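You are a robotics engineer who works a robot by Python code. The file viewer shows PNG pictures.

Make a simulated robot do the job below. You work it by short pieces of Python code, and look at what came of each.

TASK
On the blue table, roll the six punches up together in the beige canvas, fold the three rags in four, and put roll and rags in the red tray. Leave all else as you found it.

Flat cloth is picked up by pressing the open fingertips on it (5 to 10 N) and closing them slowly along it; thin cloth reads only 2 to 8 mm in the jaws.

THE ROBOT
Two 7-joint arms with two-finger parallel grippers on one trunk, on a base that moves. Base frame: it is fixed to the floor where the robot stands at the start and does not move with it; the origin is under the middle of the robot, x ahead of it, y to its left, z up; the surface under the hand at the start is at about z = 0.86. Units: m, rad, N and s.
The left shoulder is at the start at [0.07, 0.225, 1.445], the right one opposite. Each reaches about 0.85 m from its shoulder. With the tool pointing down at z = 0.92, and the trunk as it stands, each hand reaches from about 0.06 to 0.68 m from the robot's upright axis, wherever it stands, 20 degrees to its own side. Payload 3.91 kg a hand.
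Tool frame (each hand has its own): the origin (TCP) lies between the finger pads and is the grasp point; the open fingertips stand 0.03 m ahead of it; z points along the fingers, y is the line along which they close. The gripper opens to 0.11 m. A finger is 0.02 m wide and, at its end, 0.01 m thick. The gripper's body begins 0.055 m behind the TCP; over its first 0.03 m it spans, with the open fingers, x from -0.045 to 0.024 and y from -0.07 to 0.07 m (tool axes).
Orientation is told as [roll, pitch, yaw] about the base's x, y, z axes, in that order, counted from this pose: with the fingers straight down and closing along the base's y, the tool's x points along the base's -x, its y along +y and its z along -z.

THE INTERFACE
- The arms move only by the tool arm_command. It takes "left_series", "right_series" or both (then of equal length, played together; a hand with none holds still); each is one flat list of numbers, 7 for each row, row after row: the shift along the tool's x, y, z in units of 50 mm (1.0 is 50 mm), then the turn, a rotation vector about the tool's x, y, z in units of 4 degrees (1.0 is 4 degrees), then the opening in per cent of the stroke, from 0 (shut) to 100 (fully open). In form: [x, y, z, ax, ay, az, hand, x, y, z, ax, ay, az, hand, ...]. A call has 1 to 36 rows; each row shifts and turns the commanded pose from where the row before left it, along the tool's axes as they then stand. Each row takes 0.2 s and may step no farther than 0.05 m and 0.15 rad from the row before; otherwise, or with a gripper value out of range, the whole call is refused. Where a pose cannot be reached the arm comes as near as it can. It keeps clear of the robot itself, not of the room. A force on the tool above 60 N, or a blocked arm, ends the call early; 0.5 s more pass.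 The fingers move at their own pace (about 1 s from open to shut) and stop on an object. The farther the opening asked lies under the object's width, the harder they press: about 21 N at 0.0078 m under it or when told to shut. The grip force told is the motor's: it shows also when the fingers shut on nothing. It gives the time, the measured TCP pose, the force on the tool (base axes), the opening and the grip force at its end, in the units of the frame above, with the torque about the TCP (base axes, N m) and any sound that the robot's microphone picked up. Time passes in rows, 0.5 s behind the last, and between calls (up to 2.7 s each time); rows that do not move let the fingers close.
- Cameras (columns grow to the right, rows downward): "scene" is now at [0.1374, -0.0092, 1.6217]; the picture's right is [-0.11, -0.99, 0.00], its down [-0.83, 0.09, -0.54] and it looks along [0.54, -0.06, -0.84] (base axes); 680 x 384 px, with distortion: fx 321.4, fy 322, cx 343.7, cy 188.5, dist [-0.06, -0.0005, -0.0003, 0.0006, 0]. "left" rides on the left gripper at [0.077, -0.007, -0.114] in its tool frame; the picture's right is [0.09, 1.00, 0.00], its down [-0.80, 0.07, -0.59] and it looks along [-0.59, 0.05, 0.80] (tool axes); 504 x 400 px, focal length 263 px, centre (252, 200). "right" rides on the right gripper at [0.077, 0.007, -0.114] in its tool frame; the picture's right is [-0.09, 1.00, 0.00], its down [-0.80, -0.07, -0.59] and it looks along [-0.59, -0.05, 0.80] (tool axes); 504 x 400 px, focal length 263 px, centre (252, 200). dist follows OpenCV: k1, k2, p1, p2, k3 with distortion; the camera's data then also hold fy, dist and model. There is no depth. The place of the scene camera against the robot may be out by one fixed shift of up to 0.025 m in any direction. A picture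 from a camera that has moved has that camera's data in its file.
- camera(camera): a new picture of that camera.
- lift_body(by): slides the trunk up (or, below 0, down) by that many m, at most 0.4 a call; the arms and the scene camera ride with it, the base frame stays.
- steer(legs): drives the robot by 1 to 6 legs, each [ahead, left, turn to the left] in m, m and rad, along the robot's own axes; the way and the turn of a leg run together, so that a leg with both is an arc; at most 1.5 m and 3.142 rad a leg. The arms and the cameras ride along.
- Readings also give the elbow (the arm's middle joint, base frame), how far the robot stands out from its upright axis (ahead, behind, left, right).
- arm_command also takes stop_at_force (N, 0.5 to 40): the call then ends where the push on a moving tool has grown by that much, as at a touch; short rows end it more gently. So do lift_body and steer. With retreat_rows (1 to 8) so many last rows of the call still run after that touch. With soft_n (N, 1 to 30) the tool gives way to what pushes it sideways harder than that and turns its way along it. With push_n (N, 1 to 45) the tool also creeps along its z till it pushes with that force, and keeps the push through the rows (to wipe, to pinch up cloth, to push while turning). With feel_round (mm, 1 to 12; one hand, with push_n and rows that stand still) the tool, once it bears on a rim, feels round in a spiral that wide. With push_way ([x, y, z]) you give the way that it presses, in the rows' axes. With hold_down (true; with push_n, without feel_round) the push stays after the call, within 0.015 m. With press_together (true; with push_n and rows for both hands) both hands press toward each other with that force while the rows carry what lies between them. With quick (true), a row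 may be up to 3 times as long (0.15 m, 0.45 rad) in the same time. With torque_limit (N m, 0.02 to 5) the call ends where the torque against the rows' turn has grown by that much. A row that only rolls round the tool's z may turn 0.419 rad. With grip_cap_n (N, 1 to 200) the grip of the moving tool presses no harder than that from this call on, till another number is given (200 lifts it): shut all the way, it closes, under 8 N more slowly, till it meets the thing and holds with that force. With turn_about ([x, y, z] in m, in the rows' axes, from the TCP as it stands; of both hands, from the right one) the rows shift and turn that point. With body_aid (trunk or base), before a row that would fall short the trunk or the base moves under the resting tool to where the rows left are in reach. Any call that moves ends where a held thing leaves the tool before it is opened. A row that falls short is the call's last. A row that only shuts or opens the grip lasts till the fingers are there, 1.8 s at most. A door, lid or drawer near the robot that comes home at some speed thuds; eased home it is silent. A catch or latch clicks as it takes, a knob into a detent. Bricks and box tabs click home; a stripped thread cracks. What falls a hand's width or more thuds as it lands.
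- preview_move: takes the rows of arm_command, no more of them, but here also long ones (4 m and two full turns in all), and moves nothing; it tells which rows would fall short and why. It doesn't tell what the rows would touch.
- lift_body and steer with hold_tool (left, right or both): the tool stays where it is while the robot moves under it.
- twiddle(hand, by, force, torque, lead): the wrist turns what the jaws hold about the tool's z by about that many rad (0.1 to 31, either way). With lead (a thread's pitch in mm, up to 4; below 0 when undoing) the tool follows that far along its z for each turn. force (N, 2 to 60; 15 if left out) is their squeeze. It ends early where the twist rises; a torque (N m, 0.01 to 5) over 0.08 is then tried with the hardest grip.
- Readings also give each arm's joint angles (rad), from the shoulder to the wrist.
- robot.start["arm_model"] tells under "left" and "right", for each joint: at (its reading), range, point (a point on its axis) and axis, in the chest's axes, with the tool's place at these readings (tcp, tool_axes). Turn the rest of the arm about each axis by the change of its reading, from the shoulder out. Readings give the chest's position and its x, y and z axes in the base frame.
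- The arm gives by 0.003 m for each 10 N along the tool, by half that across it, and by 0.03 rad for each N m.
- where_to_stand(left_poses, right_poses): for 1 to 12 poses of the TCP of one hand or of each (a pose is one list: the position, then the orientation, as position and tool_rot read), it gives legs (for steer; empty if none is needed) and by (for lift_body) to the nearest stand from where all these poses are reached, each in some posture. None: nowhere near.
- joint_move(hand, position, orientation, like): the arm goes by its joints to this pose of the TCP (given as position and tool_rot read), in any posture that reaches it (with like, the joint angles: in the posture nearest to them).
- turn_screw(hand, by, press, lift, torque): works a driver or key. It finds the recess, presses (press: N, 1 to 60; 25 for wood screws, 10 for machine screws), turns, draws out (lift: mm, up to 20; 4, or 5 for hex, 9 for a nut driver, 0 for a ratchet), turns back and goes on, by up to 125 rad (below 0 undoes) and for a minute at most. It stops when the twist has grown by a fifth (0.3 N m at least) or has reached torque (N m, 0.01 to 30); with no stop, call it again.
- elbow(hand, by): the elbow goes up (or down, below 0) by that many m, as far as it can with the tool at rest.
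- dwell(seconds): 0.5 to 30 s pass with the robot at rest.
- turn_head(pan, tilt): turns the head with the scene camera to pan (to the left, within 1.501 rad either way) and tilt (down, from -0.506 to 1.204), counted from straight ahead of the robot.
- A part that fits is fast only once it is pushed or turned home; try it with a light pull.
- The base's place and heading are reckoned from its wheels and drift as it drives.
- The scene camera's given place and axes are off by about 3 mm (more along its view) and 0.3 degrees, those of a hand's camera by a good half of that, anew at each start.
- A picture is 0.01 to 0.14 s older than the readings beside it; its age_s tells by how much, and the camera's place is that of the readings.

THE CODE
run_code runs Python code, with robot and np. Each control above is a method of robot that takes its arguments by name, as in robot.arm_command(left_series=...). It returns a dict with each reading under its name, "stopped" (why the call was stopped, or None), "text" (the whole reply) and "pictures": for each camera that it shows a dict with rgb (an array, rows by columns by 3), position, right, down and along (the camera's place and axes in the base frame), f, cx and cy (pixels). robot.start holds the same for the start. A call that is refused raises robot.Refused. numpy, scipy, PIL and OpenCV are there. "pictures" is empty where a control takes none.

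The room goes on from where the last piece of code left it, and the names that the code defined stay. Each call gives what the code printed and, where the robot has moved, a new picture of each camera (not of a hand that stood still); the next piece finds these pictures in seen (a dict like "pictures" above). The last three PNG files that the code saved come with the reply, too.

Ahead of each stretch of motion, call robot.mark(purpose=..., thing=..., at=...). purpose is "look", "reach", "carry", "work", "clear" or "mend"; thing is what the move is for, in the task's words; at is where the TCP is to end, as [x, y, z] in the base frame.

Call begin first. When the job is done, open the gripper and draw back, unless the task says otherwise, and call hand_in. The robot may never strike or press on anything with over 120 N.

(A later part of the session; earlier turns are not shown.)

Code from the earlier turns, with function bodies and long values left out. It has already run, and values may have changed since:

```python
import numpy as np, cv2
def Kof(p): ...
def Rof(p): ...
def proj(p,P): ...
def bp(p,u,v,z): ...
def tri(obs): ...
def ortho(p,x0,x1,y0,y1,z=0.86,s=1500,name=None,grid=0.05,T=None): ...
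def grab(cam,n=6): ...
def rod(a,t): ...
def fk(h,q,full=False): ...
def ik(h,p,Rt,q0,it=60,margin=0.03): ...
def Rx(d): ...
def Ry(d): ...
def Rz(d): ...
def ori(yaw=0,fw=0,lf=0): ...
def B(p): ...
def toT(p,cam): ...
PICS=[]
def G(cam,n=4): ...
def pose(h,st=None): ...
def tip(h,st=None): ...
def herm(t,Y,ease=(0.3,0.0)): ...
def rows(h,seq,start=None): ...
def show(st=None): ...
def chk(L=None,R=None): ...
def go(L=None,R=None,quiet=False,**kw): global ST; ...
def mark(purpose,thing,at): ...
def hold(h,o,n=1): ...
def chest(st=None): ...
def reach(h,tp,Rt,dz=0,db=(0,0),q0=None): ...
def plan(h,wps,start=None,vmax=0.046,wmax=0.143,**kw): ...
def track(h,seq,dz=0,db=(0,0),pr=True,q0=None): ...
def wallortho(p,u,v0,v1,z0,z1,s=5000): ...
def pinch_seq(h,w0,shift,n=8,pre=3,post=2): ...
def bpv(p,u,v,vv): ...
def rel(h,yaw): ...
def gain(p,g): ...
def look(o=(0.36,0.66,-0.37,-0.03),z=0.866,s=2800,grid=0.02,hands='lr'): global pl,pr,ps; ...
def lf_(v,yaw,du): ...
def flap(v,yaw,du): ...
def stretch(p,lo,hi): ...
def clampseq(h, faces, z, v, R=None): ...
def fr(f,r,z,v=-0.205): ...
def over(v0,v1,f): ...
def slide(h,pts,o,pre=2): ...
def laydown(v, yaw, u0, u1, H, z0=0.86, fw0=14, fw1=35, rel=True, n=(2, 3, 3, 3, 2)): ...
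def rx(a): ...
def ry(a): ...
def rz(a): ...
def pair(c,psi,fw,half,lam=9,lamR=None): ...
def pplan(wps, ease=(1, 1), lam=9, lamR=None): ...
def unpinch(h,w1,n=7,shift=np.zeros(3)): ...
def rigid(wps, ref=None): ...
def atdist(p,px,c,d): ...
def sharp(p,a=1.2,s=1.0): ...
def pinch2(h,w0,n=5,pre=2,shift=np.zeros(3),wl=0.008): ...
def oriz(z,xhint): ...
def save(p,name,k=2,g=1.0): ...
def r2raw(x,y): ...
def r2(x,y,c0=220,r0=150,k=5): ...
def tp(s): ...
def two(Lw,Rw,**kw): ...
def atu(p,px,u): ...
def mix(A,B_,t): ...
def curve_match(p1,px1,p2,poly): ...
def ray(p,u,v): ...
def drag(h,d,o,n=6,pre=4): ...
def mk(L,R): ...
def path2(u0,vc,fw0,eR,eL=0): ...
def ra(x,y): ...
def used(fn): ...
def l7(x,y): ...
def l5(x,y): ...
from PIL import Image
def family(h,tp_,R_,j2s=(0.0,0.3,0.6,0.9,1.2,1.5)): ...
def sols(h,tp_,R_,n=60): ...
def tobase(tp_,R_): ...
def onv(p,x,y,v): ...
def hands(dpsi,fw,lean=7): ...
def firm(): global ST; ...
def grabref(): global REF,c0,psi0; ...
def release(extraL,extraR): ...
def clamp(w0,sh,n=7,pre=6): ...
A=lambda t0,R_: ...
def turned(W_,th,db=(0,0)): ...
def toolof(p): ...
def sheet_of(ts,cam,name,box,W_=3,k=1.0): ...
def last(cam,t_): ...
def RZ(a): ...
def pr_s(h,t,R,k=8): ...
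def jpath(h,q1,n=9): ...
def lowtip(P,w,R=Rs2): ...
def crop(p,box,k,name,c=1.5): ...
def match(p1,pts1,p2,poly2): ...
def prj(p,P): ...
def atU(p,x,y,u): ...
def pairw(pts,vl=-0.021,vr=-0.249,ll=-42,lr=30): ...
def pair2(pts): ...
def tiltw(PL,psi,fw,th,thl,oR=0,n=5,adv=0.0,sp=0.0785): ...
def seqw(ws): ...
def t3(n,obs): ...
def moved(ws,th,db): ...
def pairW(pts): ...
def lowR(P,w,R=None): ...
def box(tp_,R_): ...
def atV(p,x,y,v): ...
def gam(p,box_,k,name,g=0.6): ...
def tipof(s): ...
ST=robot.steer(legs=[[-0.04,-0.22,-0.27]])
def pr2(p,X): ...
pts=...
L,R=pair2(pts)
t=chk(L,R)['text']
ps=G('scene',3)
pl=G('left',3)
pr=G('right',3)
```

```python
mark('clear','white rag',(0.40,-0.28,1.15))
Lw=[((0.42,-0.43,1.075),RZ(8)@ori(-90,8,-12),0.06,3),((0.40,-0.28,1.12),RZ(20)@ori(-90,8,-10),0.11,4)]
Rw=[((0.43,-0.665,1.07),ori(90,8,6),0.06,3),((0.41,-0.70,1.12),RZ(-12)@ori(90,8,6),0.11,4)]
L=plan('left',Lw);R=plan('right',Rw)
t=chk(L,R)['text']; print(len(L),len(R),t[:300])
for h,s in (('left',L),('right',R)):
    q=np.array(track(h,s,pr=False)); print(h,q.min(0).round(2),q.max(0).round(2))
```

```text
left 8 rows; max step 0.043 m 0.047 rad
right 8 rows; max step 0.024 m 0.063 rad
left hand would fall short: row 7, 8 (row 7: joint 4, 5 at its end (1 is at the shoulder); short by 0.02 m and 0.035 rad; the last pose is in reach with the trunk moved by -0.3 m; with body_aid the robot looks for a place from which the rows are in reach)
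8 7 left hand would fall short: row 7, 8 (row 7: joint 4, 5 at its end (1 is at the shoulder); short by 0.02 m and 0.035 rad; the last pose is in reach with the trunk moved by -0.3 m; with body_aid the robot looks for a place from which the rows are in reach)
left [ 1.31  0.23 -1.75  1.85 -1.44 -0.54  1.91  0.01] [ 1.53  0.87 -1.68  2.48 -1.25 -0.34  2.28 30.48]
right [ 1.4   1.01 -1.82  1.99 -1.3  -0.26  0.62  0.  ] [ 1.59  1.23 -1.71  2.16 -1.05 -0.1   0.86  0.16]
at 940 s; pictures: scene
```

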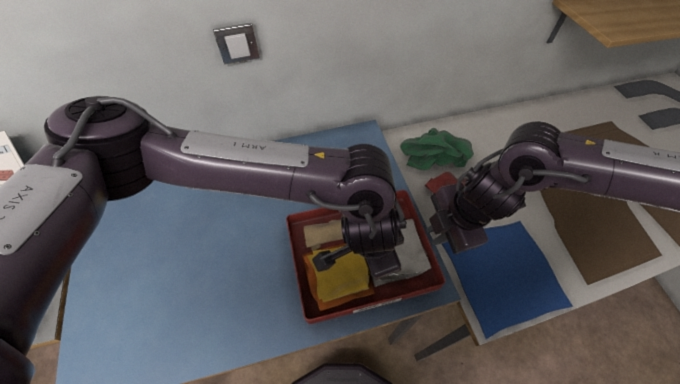

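```python
mark('clear','white rag',(0.49,-0.31,1.11))
Lw=[((0.455,-0.44,1.055),RZ(2)@ori(-90,12,-12),0.06,3),((0.49,-0.31,1.08),ori(-90,14,-12),0.11,4)]
L=plan('left',Lw);R=plan('right',Rw)
t=chk(L,R)['text']; print(len(L),len(R),t[:300])
q=np.array(track('left',L,pr=False)); print(q.min(0).round(2),q.max(0).round(2))
if 'short' not in t and len(L)==len(R):
    go(L,R,quiet=True)
    show()
    ps=G('scene',4); pl=G('left',3); pr=G('right',3)
    Image.fromarray(np.clip(pl['rgb'],0,255).astype(np.uint8)).resize((1008,800),Image.LANCZOS).save('l.png')
    Image.fromarray(np.clip(pr['rgb'],0,255).astype(np.uint8)).resize((1008,800),Image.LANCZOS).save('r.png')
    crop(ps,(270,150,470,340),5,'c.png',1.0)
```

```text
left 7 rows; max step 0.041 m 0.012 rad
right 7 rows; max step 0.024 m 0.063 rad
every row is in reach
7 7 every row is in reach
[ 1.32  0.23 -1.77  1.82 -1.27 -0.54  1.51  0.01] [ 1.44  1.   -1.75  2.31 -1.15 -0.5   1.87  0.04]
left tip [ 0.4896 -0.31    1.0801] z [ 0.239 -0.199 -0.951] x [ 0.     0.979 -0.205] open 0.11 gf 0.1 F [-2.1 -0.6 -1.7] q [ 1.48  0.99 -1.81  2.32 -1.14 -0.49  1.53]
right tip [ 0.4111 -0.6999  1.1196] z [ 0.155  0.072 -0.985] x [-0.2   -0.974 -0.103] open 0.1096 gf 0.1 F [ 1.1 -0.3 -0.2] q [ 1.58  1.24 -1.69  2.17 -1.3  -0.1   0.85]
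t 942.0 stopped None chest [ 0.089 -0.352  1.442] {"left joints allow a turn about the tool's z of": [4.712, -1.396], "right joints allow a turn about the tool's z of": [2.094, -3.84], 'stops so far': 2}
at 942 s; pictures: scene, right, left, l.png, r.png, c.png
```

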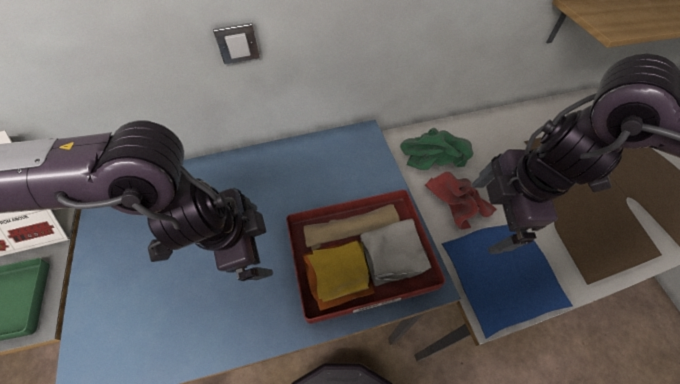

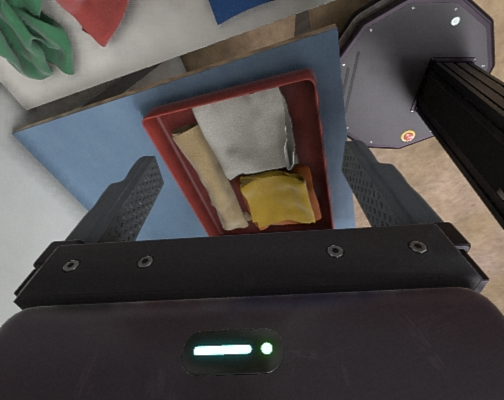

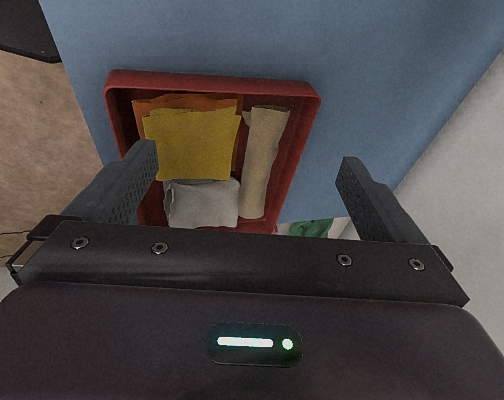

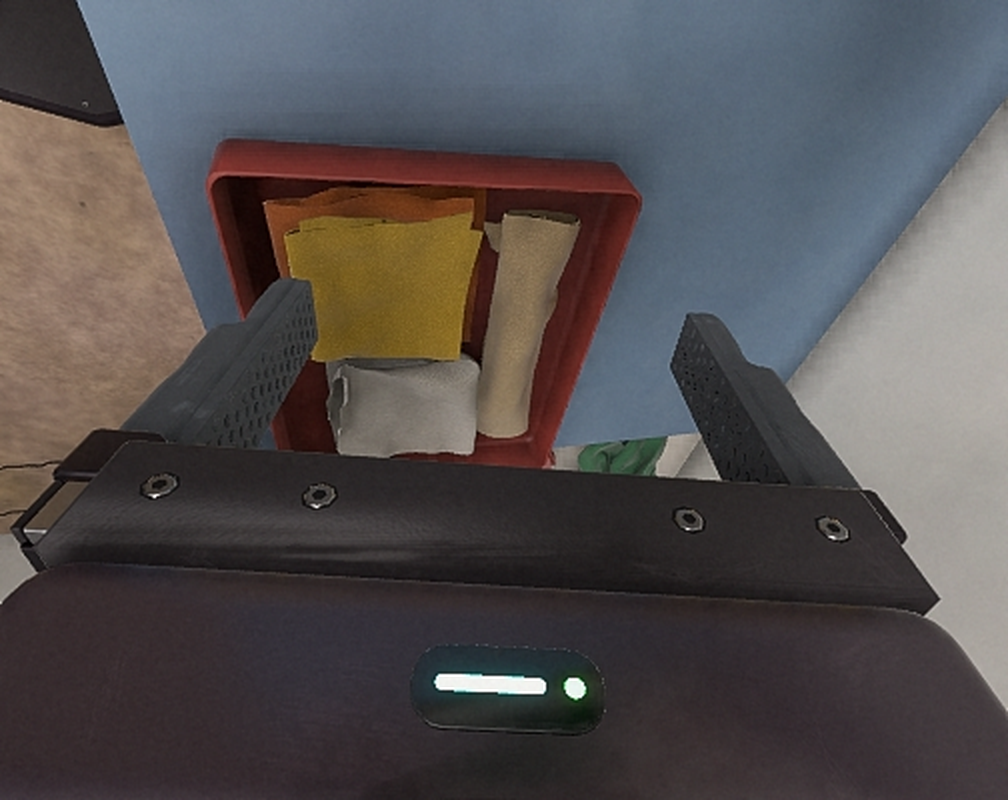

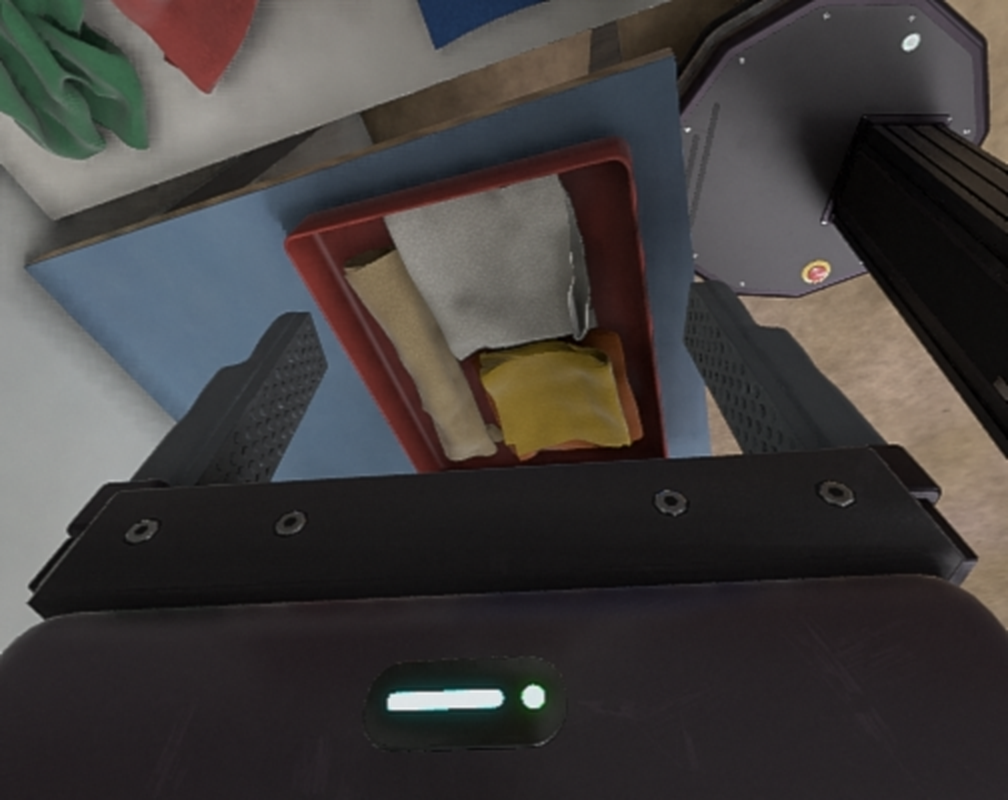

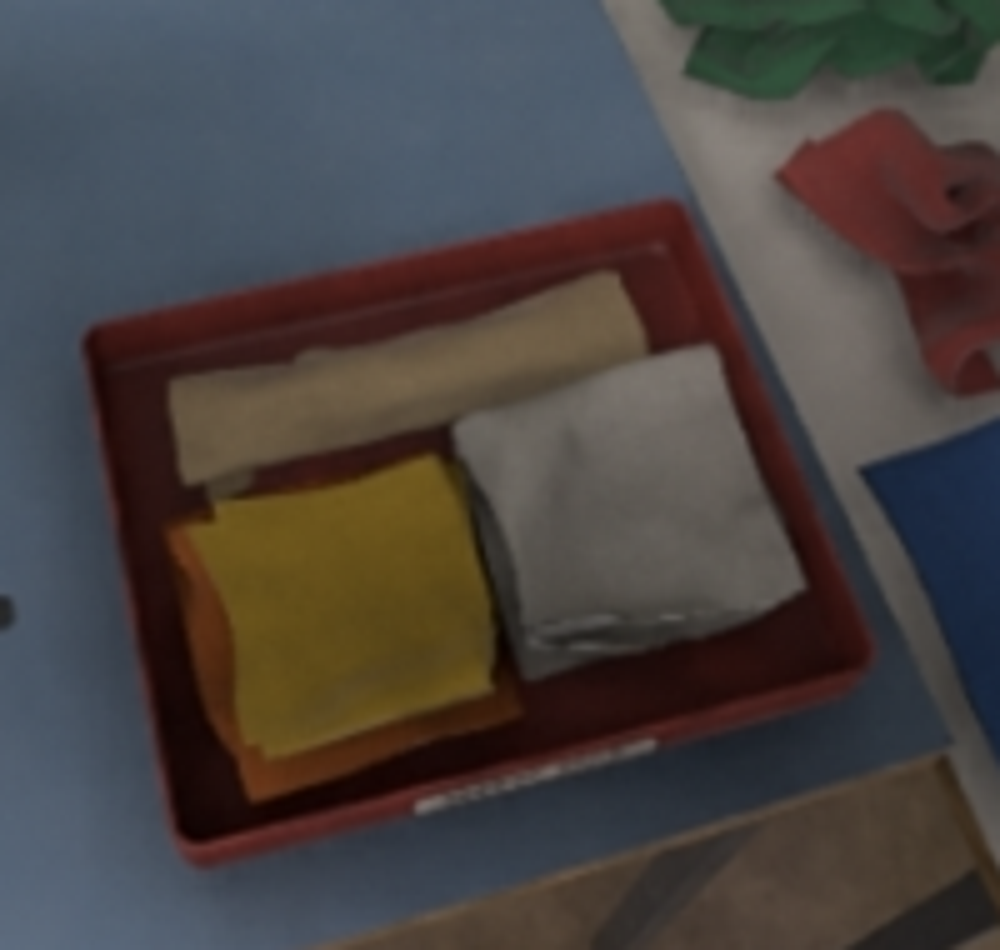

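```python
pl=G('left',6); pr=G('right',6)
gam(pl,(120,85,310,240),6,'l.png',0.7)
gam(pr,(160,75,330,240),6,'r.png',0.7)
Image.fromarray(np.clip(robot.start['pictures']['scene']['rgb'],0,255).astype(np.uint8)).resize((1360,768),Image.LANCZOS).save('s0.png')
t3('white lip',[(pr,290,169),(ps,270+532/5,150+645/5)])
t3('yellow far right',[(pl,230,179),(ps,270+433/5,150+455/5)])
```

```text
white lip [ 0.4259 -0.5278  0.8907] 2.1
yellow far right [ 0.5235 -0.5115  0.8899] 0.6
at 942 s; pictures: l.png, r.png, s0.png
```

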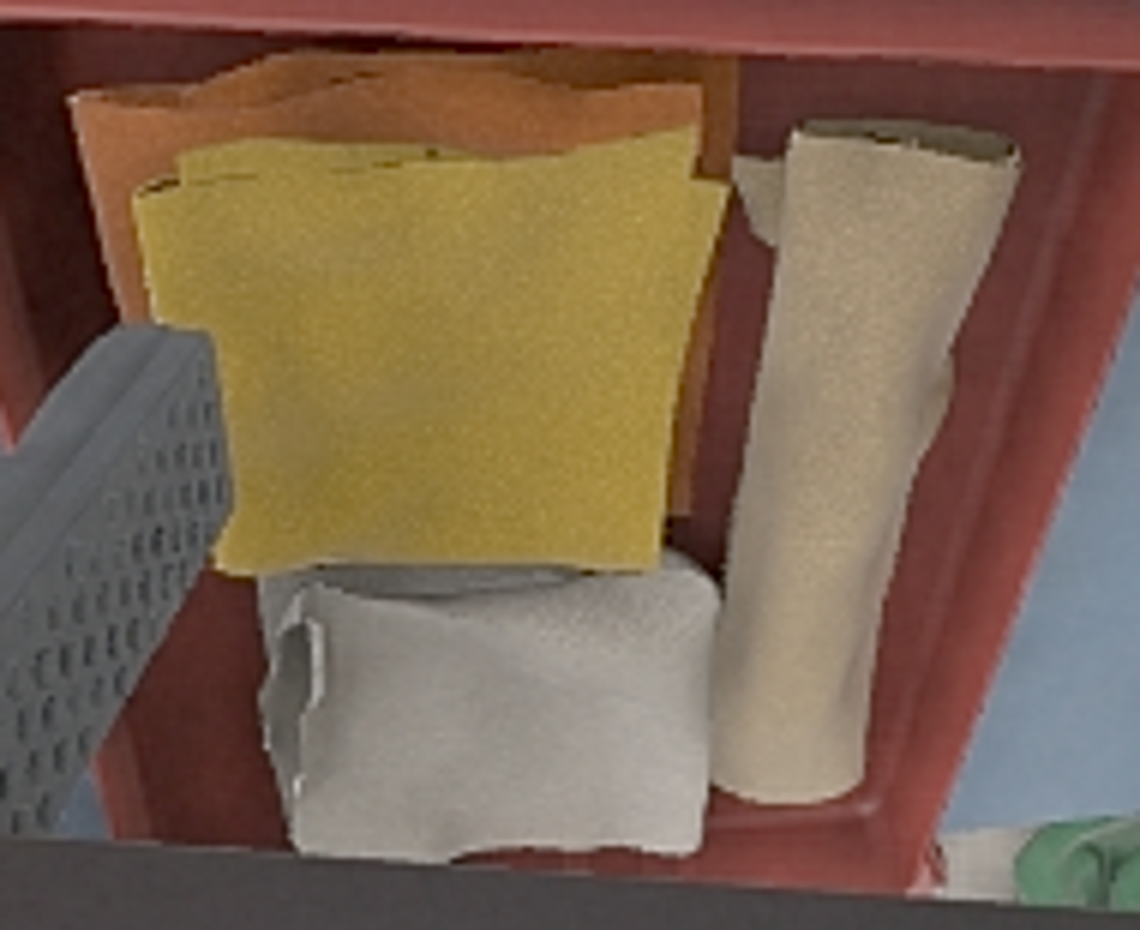

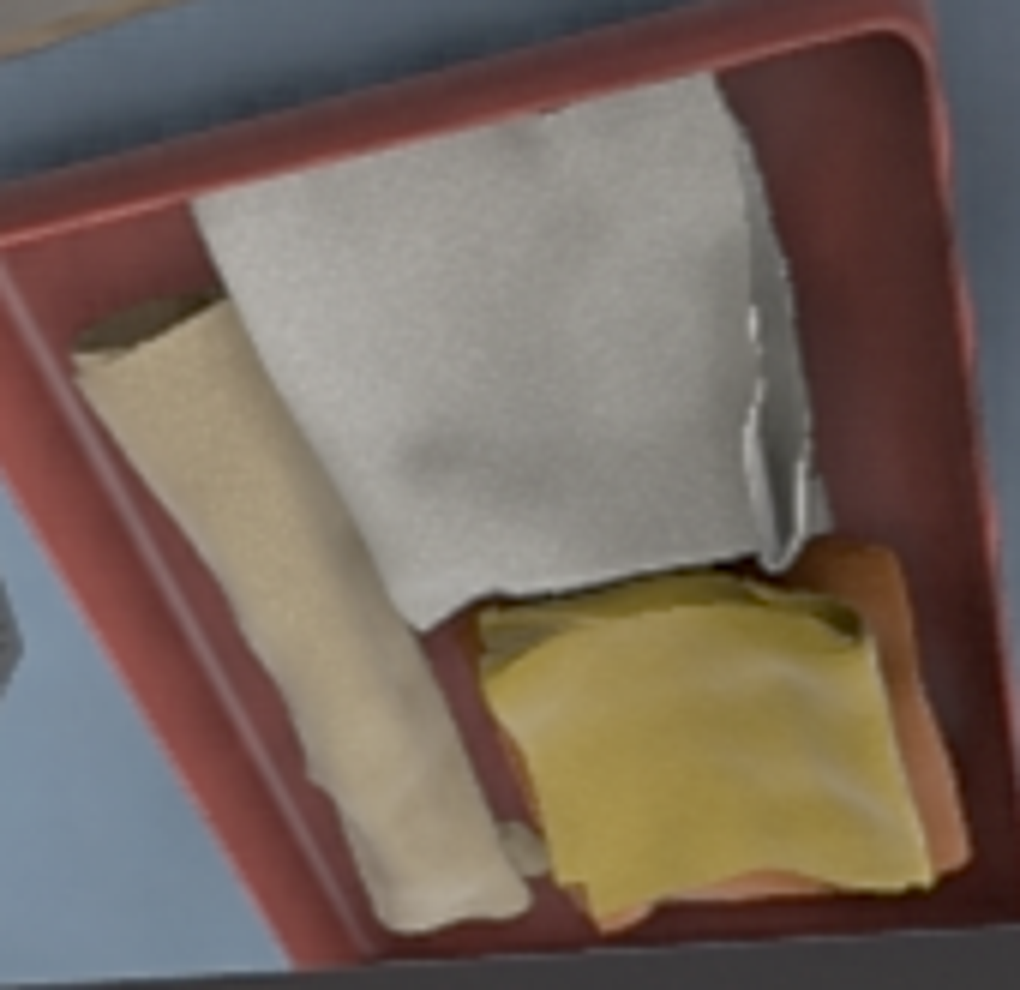

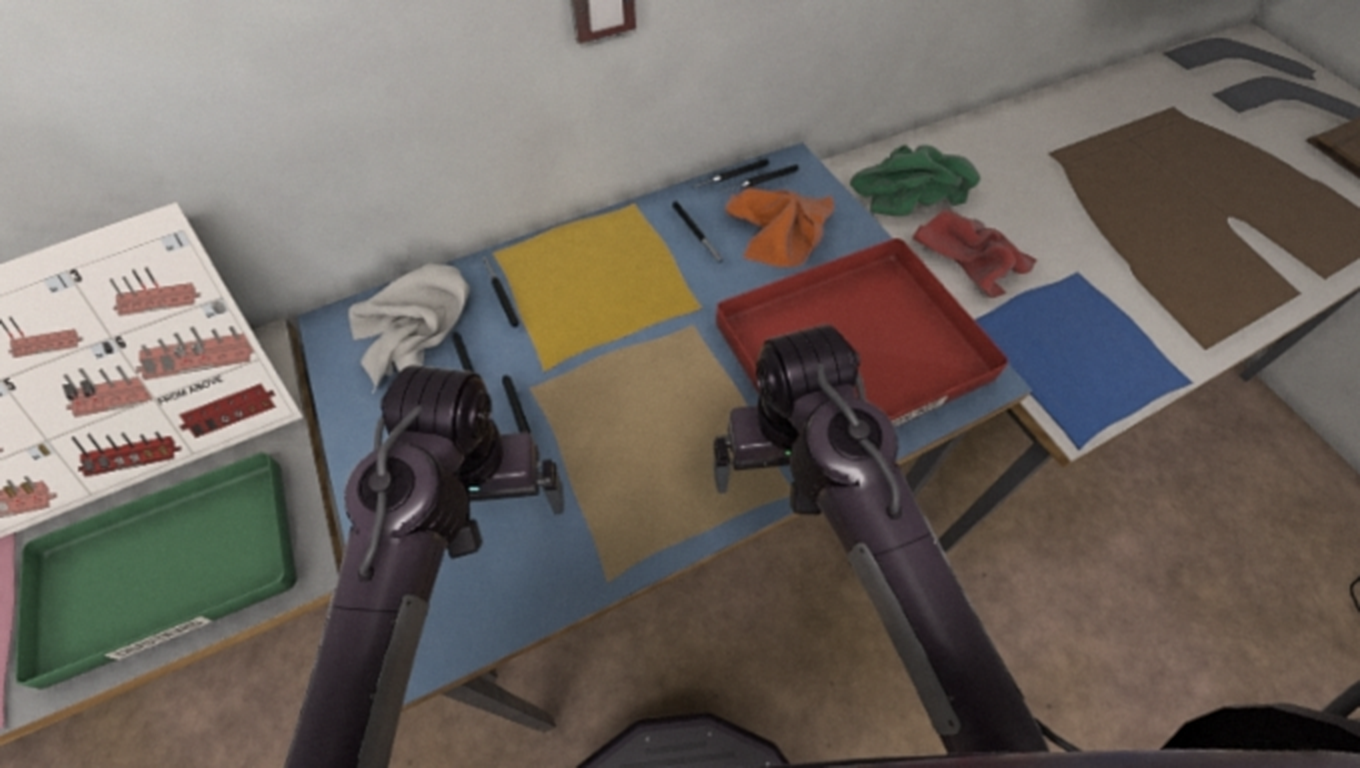

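```python
pl40=[p for p in PICS if p['cam']=='left' and 939<p['t']<941][-1]
Lp=lambda x,y:(pl40,185+x/6,45+y/6); Rp=lambda x,y:(pr,160+x/6,75+y/6); L2=lambda x,y:(pl,120+x/6,85+y/6)
t3('top hem end',[Lp(200,188),Rp(775,570),L2(305,620)])
t3('top hem kink',[Lp(185,405),Rp(748,445),L2(322,700)])
t3('top hem mid',[Lp(138,475),Rp(757,385),L2(303,725)])
t3('inner hem',[Lp(88,385),Rp(803,455),L2(262,690)])
t3('fold edge kink',[Lp(207,140),L2(310,585)])
gam(pl40,(190,55,240,150),11,'l.png',0.65)
gam(pr,(270,115,310,180),14,'r.png',0.65)
gam(pl,(155,172,195,230),16,'l2.png',0.65)
```

```text
top hem end [ 0.4283 -0.5257  0.891 ] 1.8
top hem kink [ 0.4286 -0.5642  0.8863] 1.6
top hem mid [ 0.4221 -0.5796  0.8831] 2.2
inner hem [ 0.4132 -0.5591  0.8875] 3.3
fold edge kink [ 0.4286 -0.5263  0.8751] 0.6
at 942 s; pictures: l.png, r.png, l2.png
```

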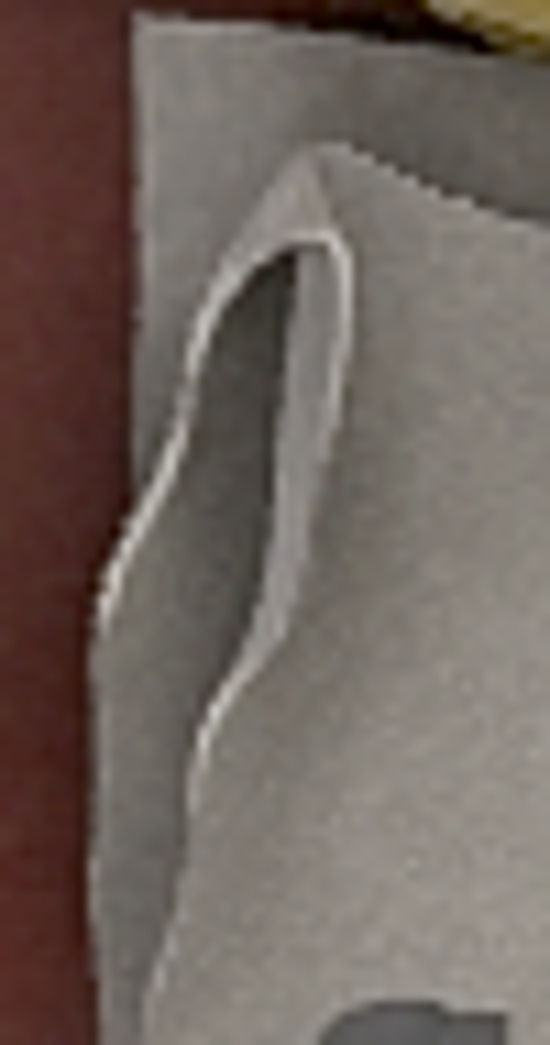

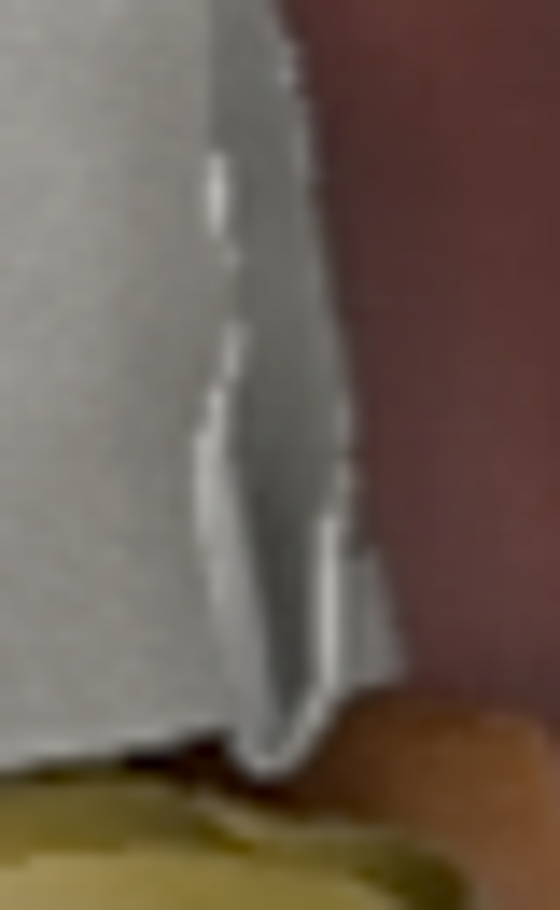

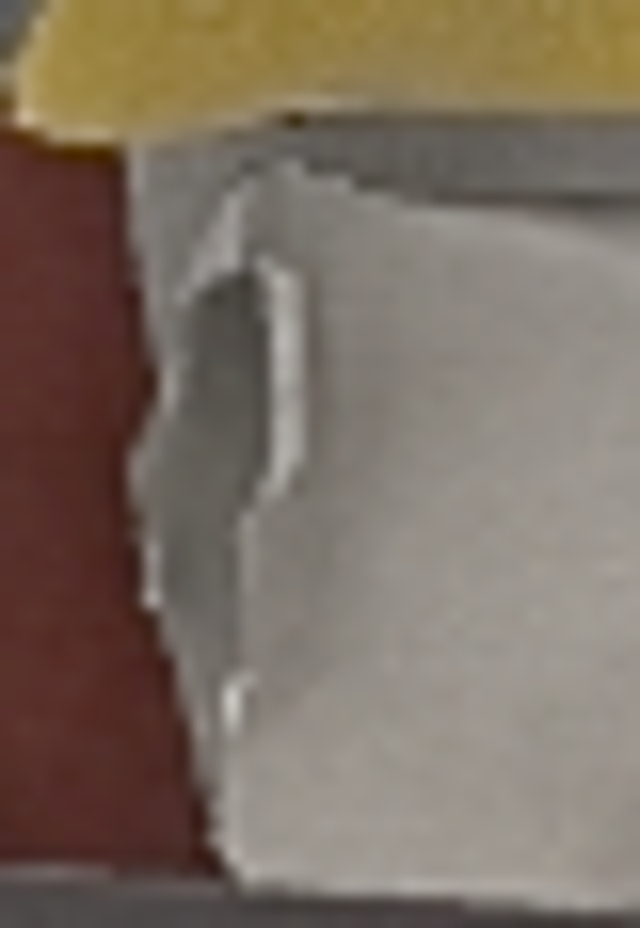

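```python
mark('work','white rag',(0.413,-0.536,0.90))
Rs=ori(-90,20,-8)
Lw=[((0.478,-0.44,0.99),ori(-90,17,-10),0.0,4),((0.464,-0.528,0.925),Rs,0.0,3),((0.458,-0.540,0.884),Rs,0.0,3),((0.437,-0.540,0.879),Rs,0.0,2),((0.424,-0.540,0.873),Rs,0.0,2),((0.424,-0.540,0.873),Rs,0.0,1),((0.421,-0.538,0.90),Rs,0.0,2),((0.44,-0.49,0.98),ori(-90,16,-10),0.03,3)]
L=plan('left',Lw)
t=chk(L,None)['text']; print(len(L),t[:300])
q=np.array(track('left',L,pr=False)); print(q.min(0).round(2),q.max(0).round(2))
print(np.round(rows('left',L)[:,6],1))
```

```text
left 20 rows; max step 0.045 m 0.034 rad
every row is in reach
20 every row is in reach
[ 1.03 -0.08 -2.01  1.29 -1.19 -0.81  1.57  0.  ] [ 1.44  0.86 -1.82  2.24 -0.91 -0.55  1.78  0.28]
[75.  50.  25.   0.   0.   0.   0.   0.   0.   0.   0.   0.   0.   0.   0.   0.   0.   9.1 18.2 27.3]
at 942 s; pictures: scene
```

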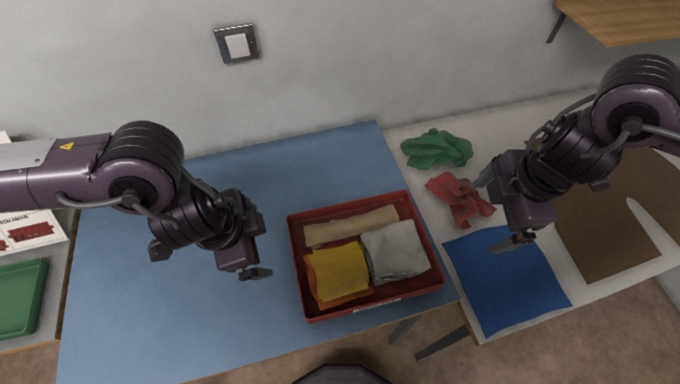

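```python
mark('reach','white rag',(0.454,-0.526,0.953))
go(plan('left',Lw[:2]),None,quiet=True)
print('open',ST['left_opening'])
if ST['left_opening']<0.01:
    mark('work','white rag',(0.413,-0.536,0.90))
    go(plan('left',Lw[2:6]),None,quiet=True)
    show()
    plq=G('left',2)
    mark('clear','white rag',(0.432,-0.485,1.008))
    go(plan('left',Lw[6:]),None,quiet=True)
    show()
    gam(plq,(140,60,380,250),4,'l0.png',0.65)
pl=G('left',4); pr=G('right',4)
gam(pl,(140,60,400,260),4,'l.png',0.65)
gam(pr,(160,75,330,240),6,'r.png',0.7)
```

```text
open 0.0
left tip [ 0.425  -0.5401  0.8728] z [ 0.345 -0.131 -0.93 ] x [ 0.    0.99 -0.14] open 0.0 gf 14.7 F [ 2.2 -0.5 -0.4] q [ 1.02 -0.07 -1.99  1.32 -0.92 -0.8   1.6 ]
right tip [ 0.41   -0.7004  1.1202] z [ 0.157  0.072 -0.985] x [-0.2   -0.974 -0.103] open 0.1096 gf 0.1 F [ 0.9 -0.3 -0.3] q [ 1.58  1.24 -1.69  2.17 -1.3  -0.1   0.85]
t 945.7 stopped None chest [ 0.088 -0.354  1.443] {"left joints allow a turn about the tool's z of": [1.396, -4.014], 'stops so far': 2}
left tip [ 0.4391 -0.4911  0.9804] z [ 0.281 -0.168 -0.945] x [ 0.003  0.985 -0.174] open 0.0296 gf 0.1 F [-1.2 -1.2 -2.5] q [ 1.19  0.21 -1.82  1.77 -1.2  -0.75  1.78]
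right tip [ 0.4096 -0.7012  1.1198] z [ 0.156  0.074 -0.985] x [-0.2   -0.974 -0.105] open 0.1096 gf 0.0 F [ 1.  -0.4 -0.1] q [ 1.58  1.24 -1.69  2.17 -1.3  -0.1   0.85]
t 947.2 stopped None chest [ 0.088 -0.354  1.442] {"left joints allow a turn about the tool's z of": [3.84, -4.712], 'stops so far': 2}
at 947 s; pictures: scene, left, l0.png, l.png, r.png
```

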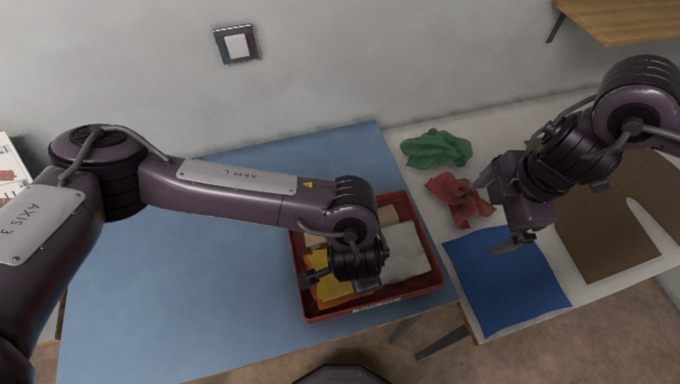

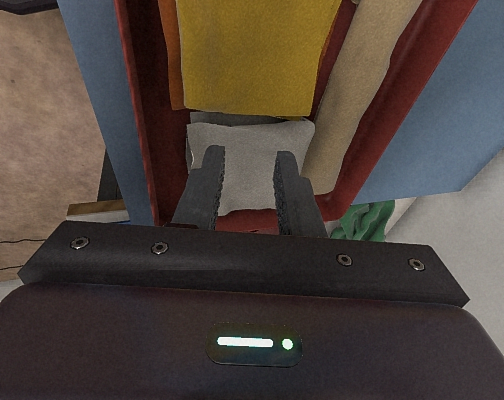

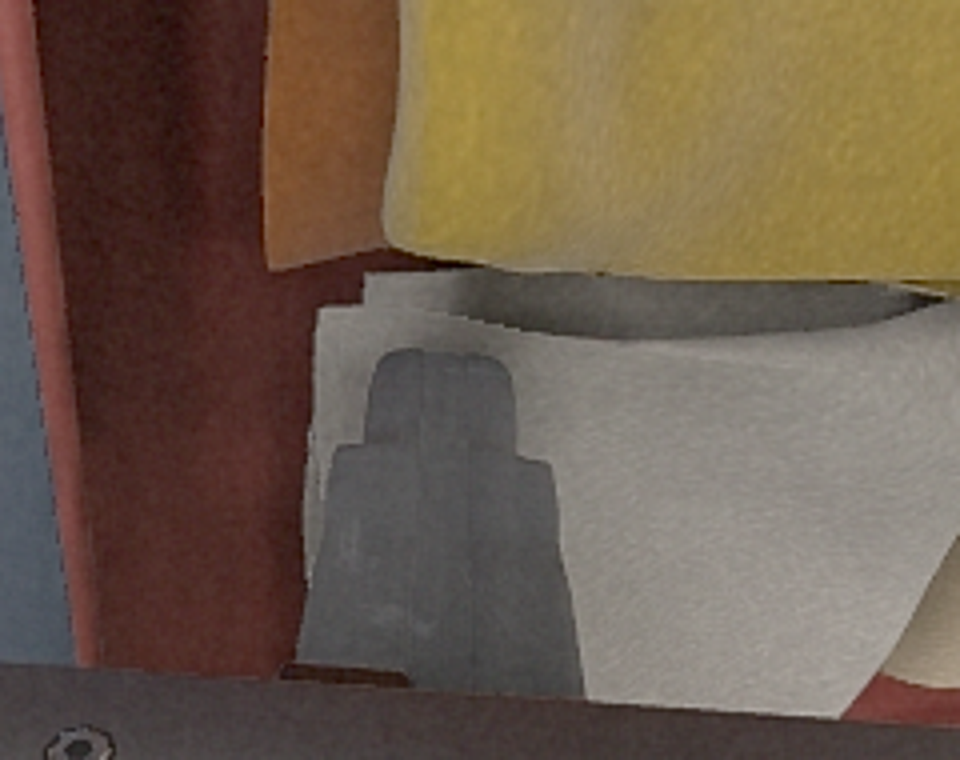

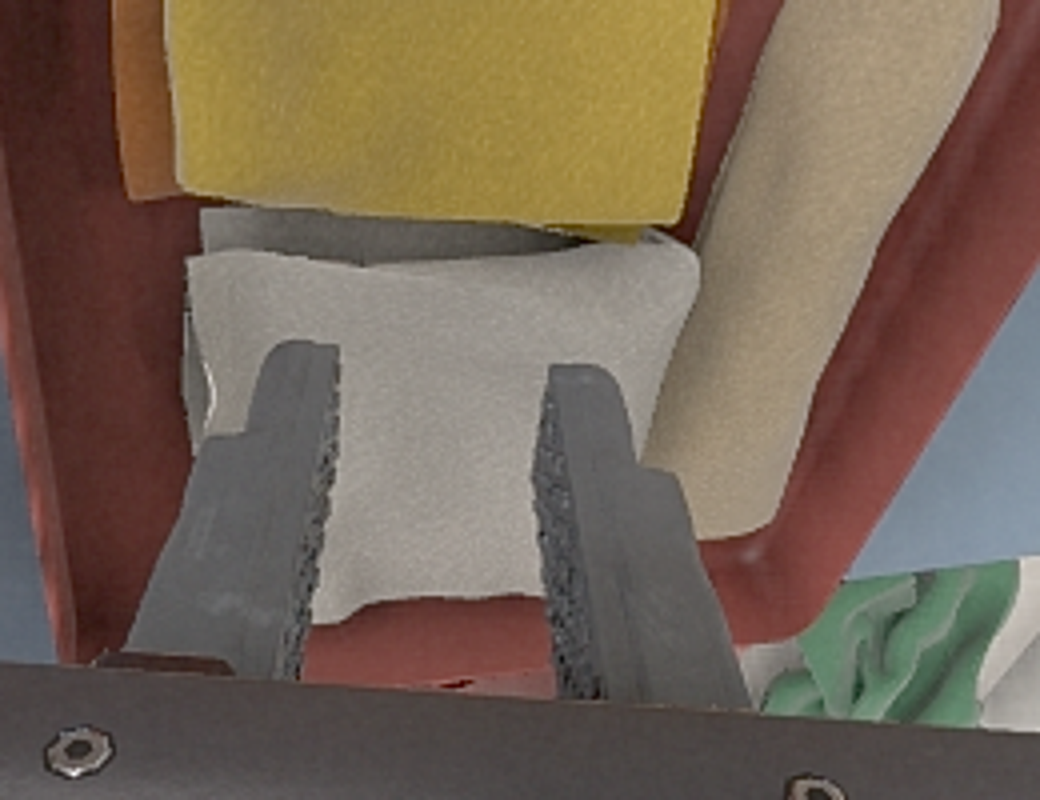

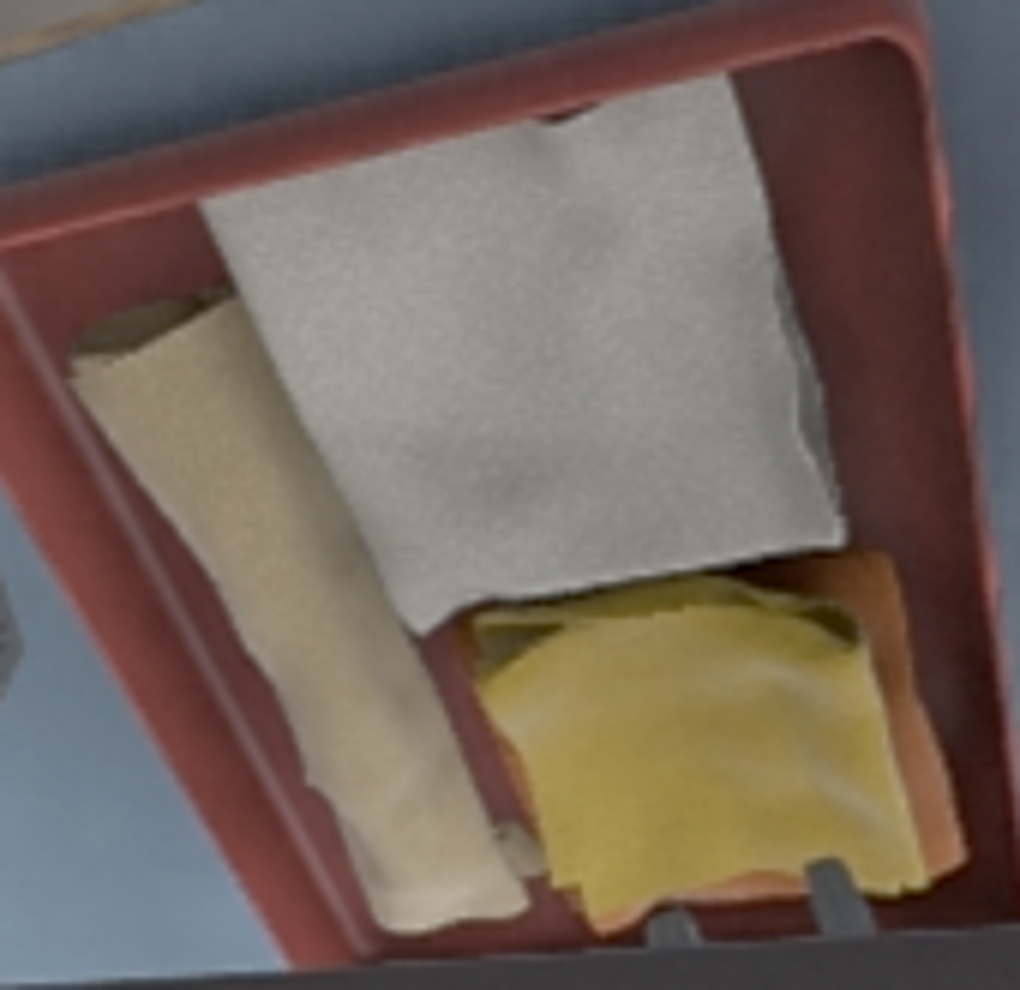

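```python
mark('clear','white rag',(0.483,-0.304,1.108))
L=plan('left',[((0.46,-0.42,1.04),ori(-90,15,-11),0.07,3),((0.49,-0.31,1.08),ori(-90,14,-12),0.11,3)])
t=chk(L,None)['text']; print(t[:200])
if 'short' not in t:
    go(L,None,quiet=True)
show()
ps=G('scene',4); pl=G('left',4)
crop(ps,(270,150,470,340),5,'c.png',1.0)
ortho(ps,0.33,0.70,-0.72,-0.33,z=0.875,s=2400,name='o.png',grid=0.02)
gam(pl,(95,60,330,240),5,'l.png',0.7)
```

```text
left 7 rows; max step 0.036 m 0.010 rad
every row is in reach
every row is in reach
left tip [ 0.4914 -0.3089  1.0789] z [ 0.239 -0.2   -0.95 ] x [-0.004  0.978 -0.207] open 0.11 gf 0.1 F [ 0.2 -1.3 -0.9] q [ 1.36  1.01 -1.68  2.31 -1.19 -0.52  1.49]
right tip [ 0.41   -0.6996  1.1204] z [ 0.157  0.072 -0.985] x [-0.2   -0.974 -0.103] open 0.1096 gf 0.0 F [ 0.8 -0.8 -0.2] q [ 1.57  1.24 -1.69  2.17 -1.3  -0.1   0.85]
t 949.6 stopped None chest [ 0.088 -0.351  1.443] {"left joints allow a turn about the tool's z of": [4.538, -1.571], 'stops so far': 2}
at 950 s; pictures: scene, left, c.png, o.png, l.png
```

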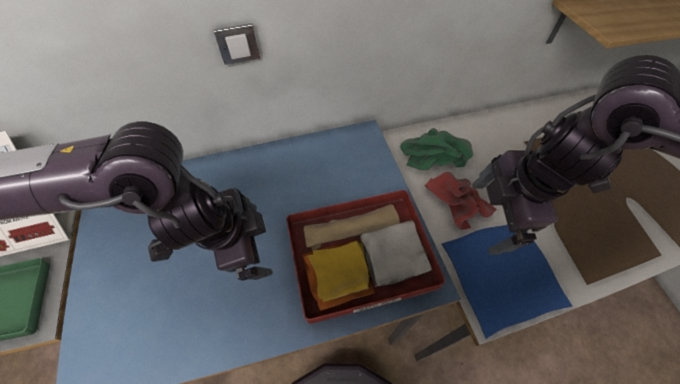

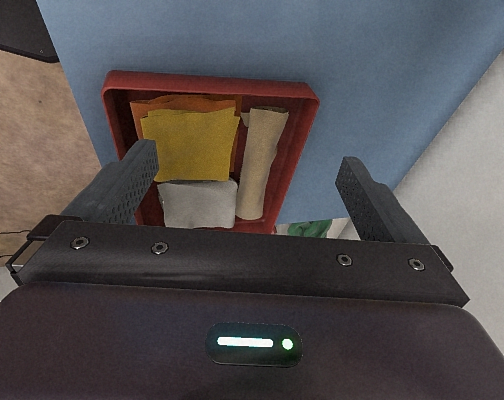

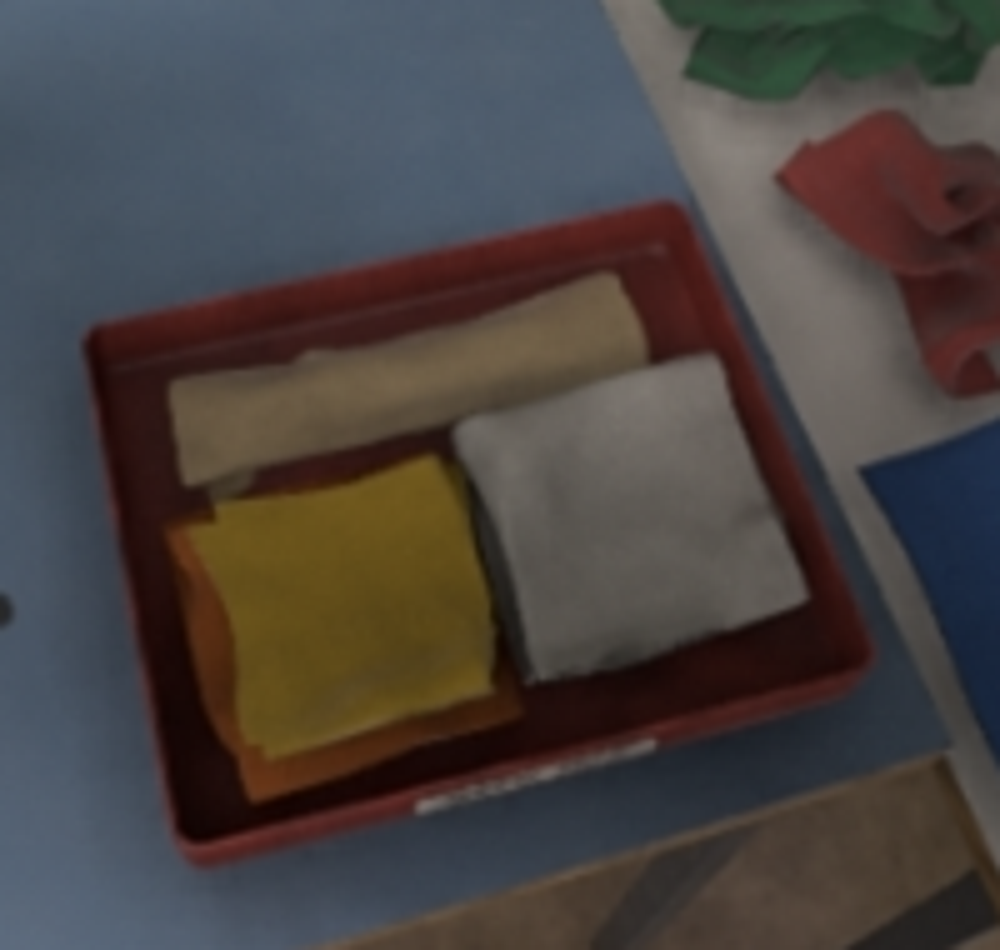

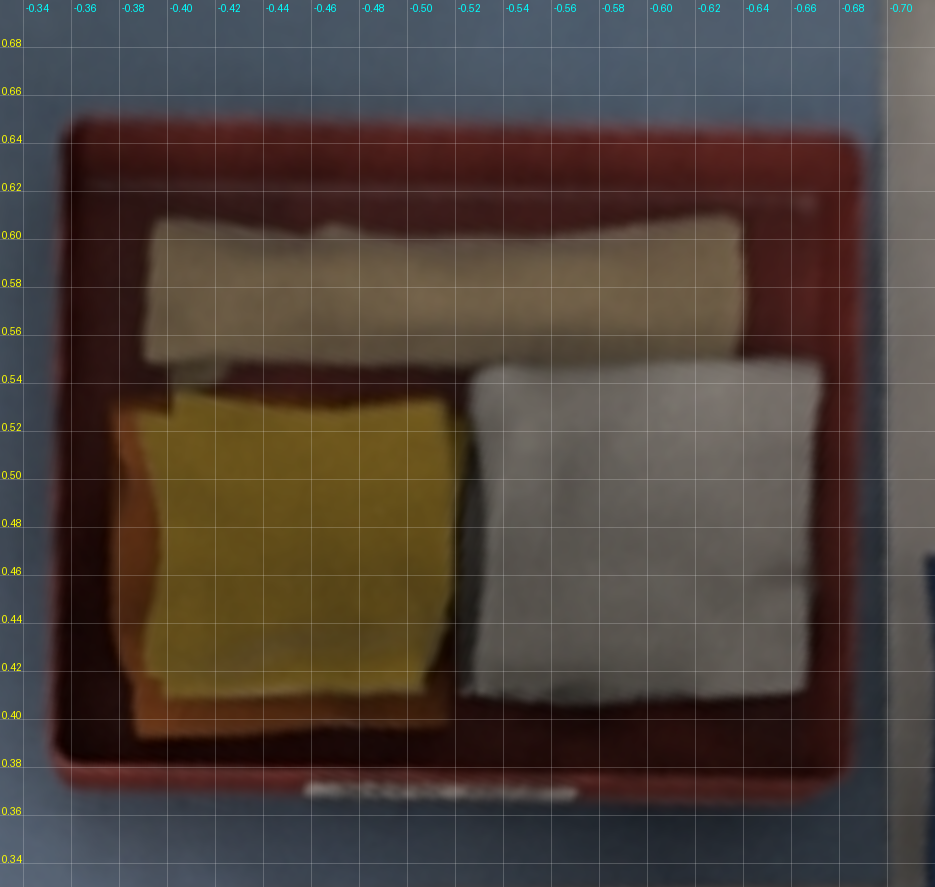

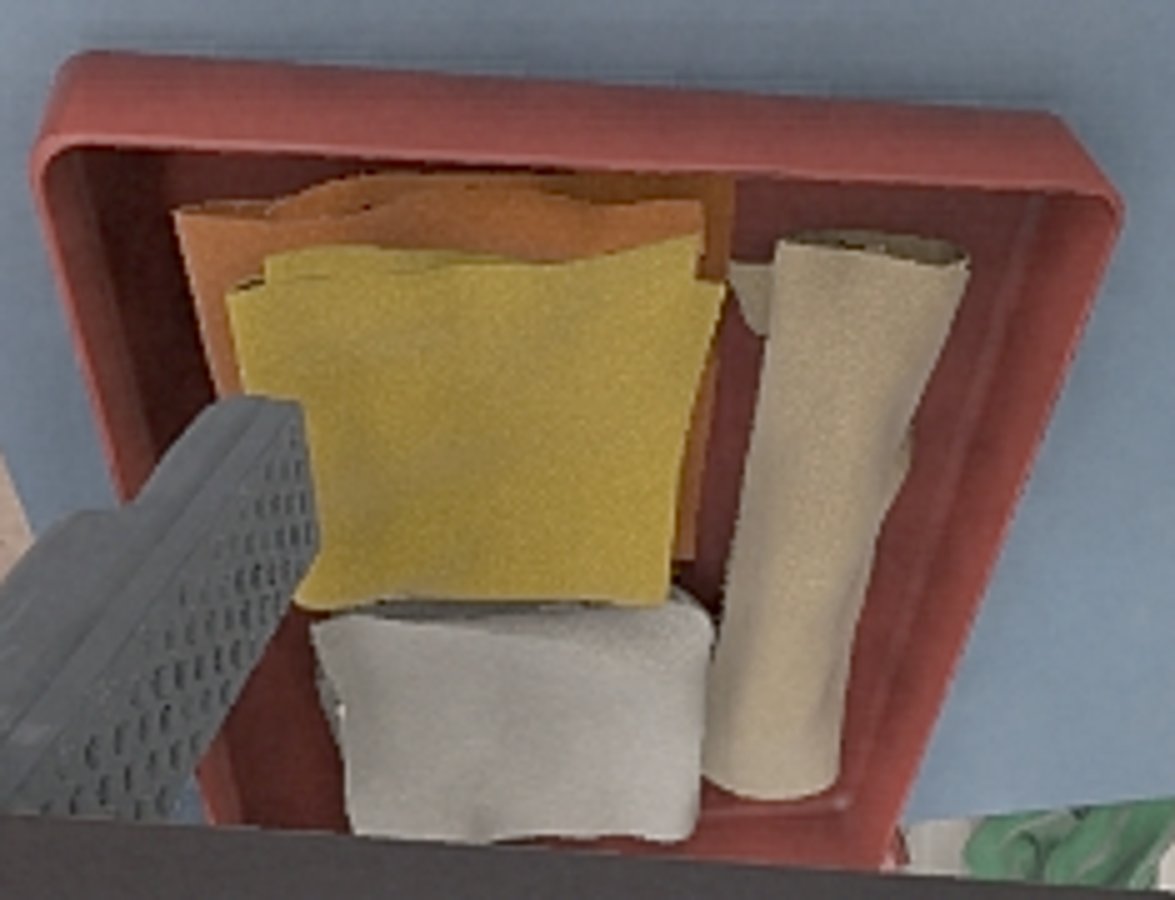

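Request:
hand_in()

```text
Handed in.
```

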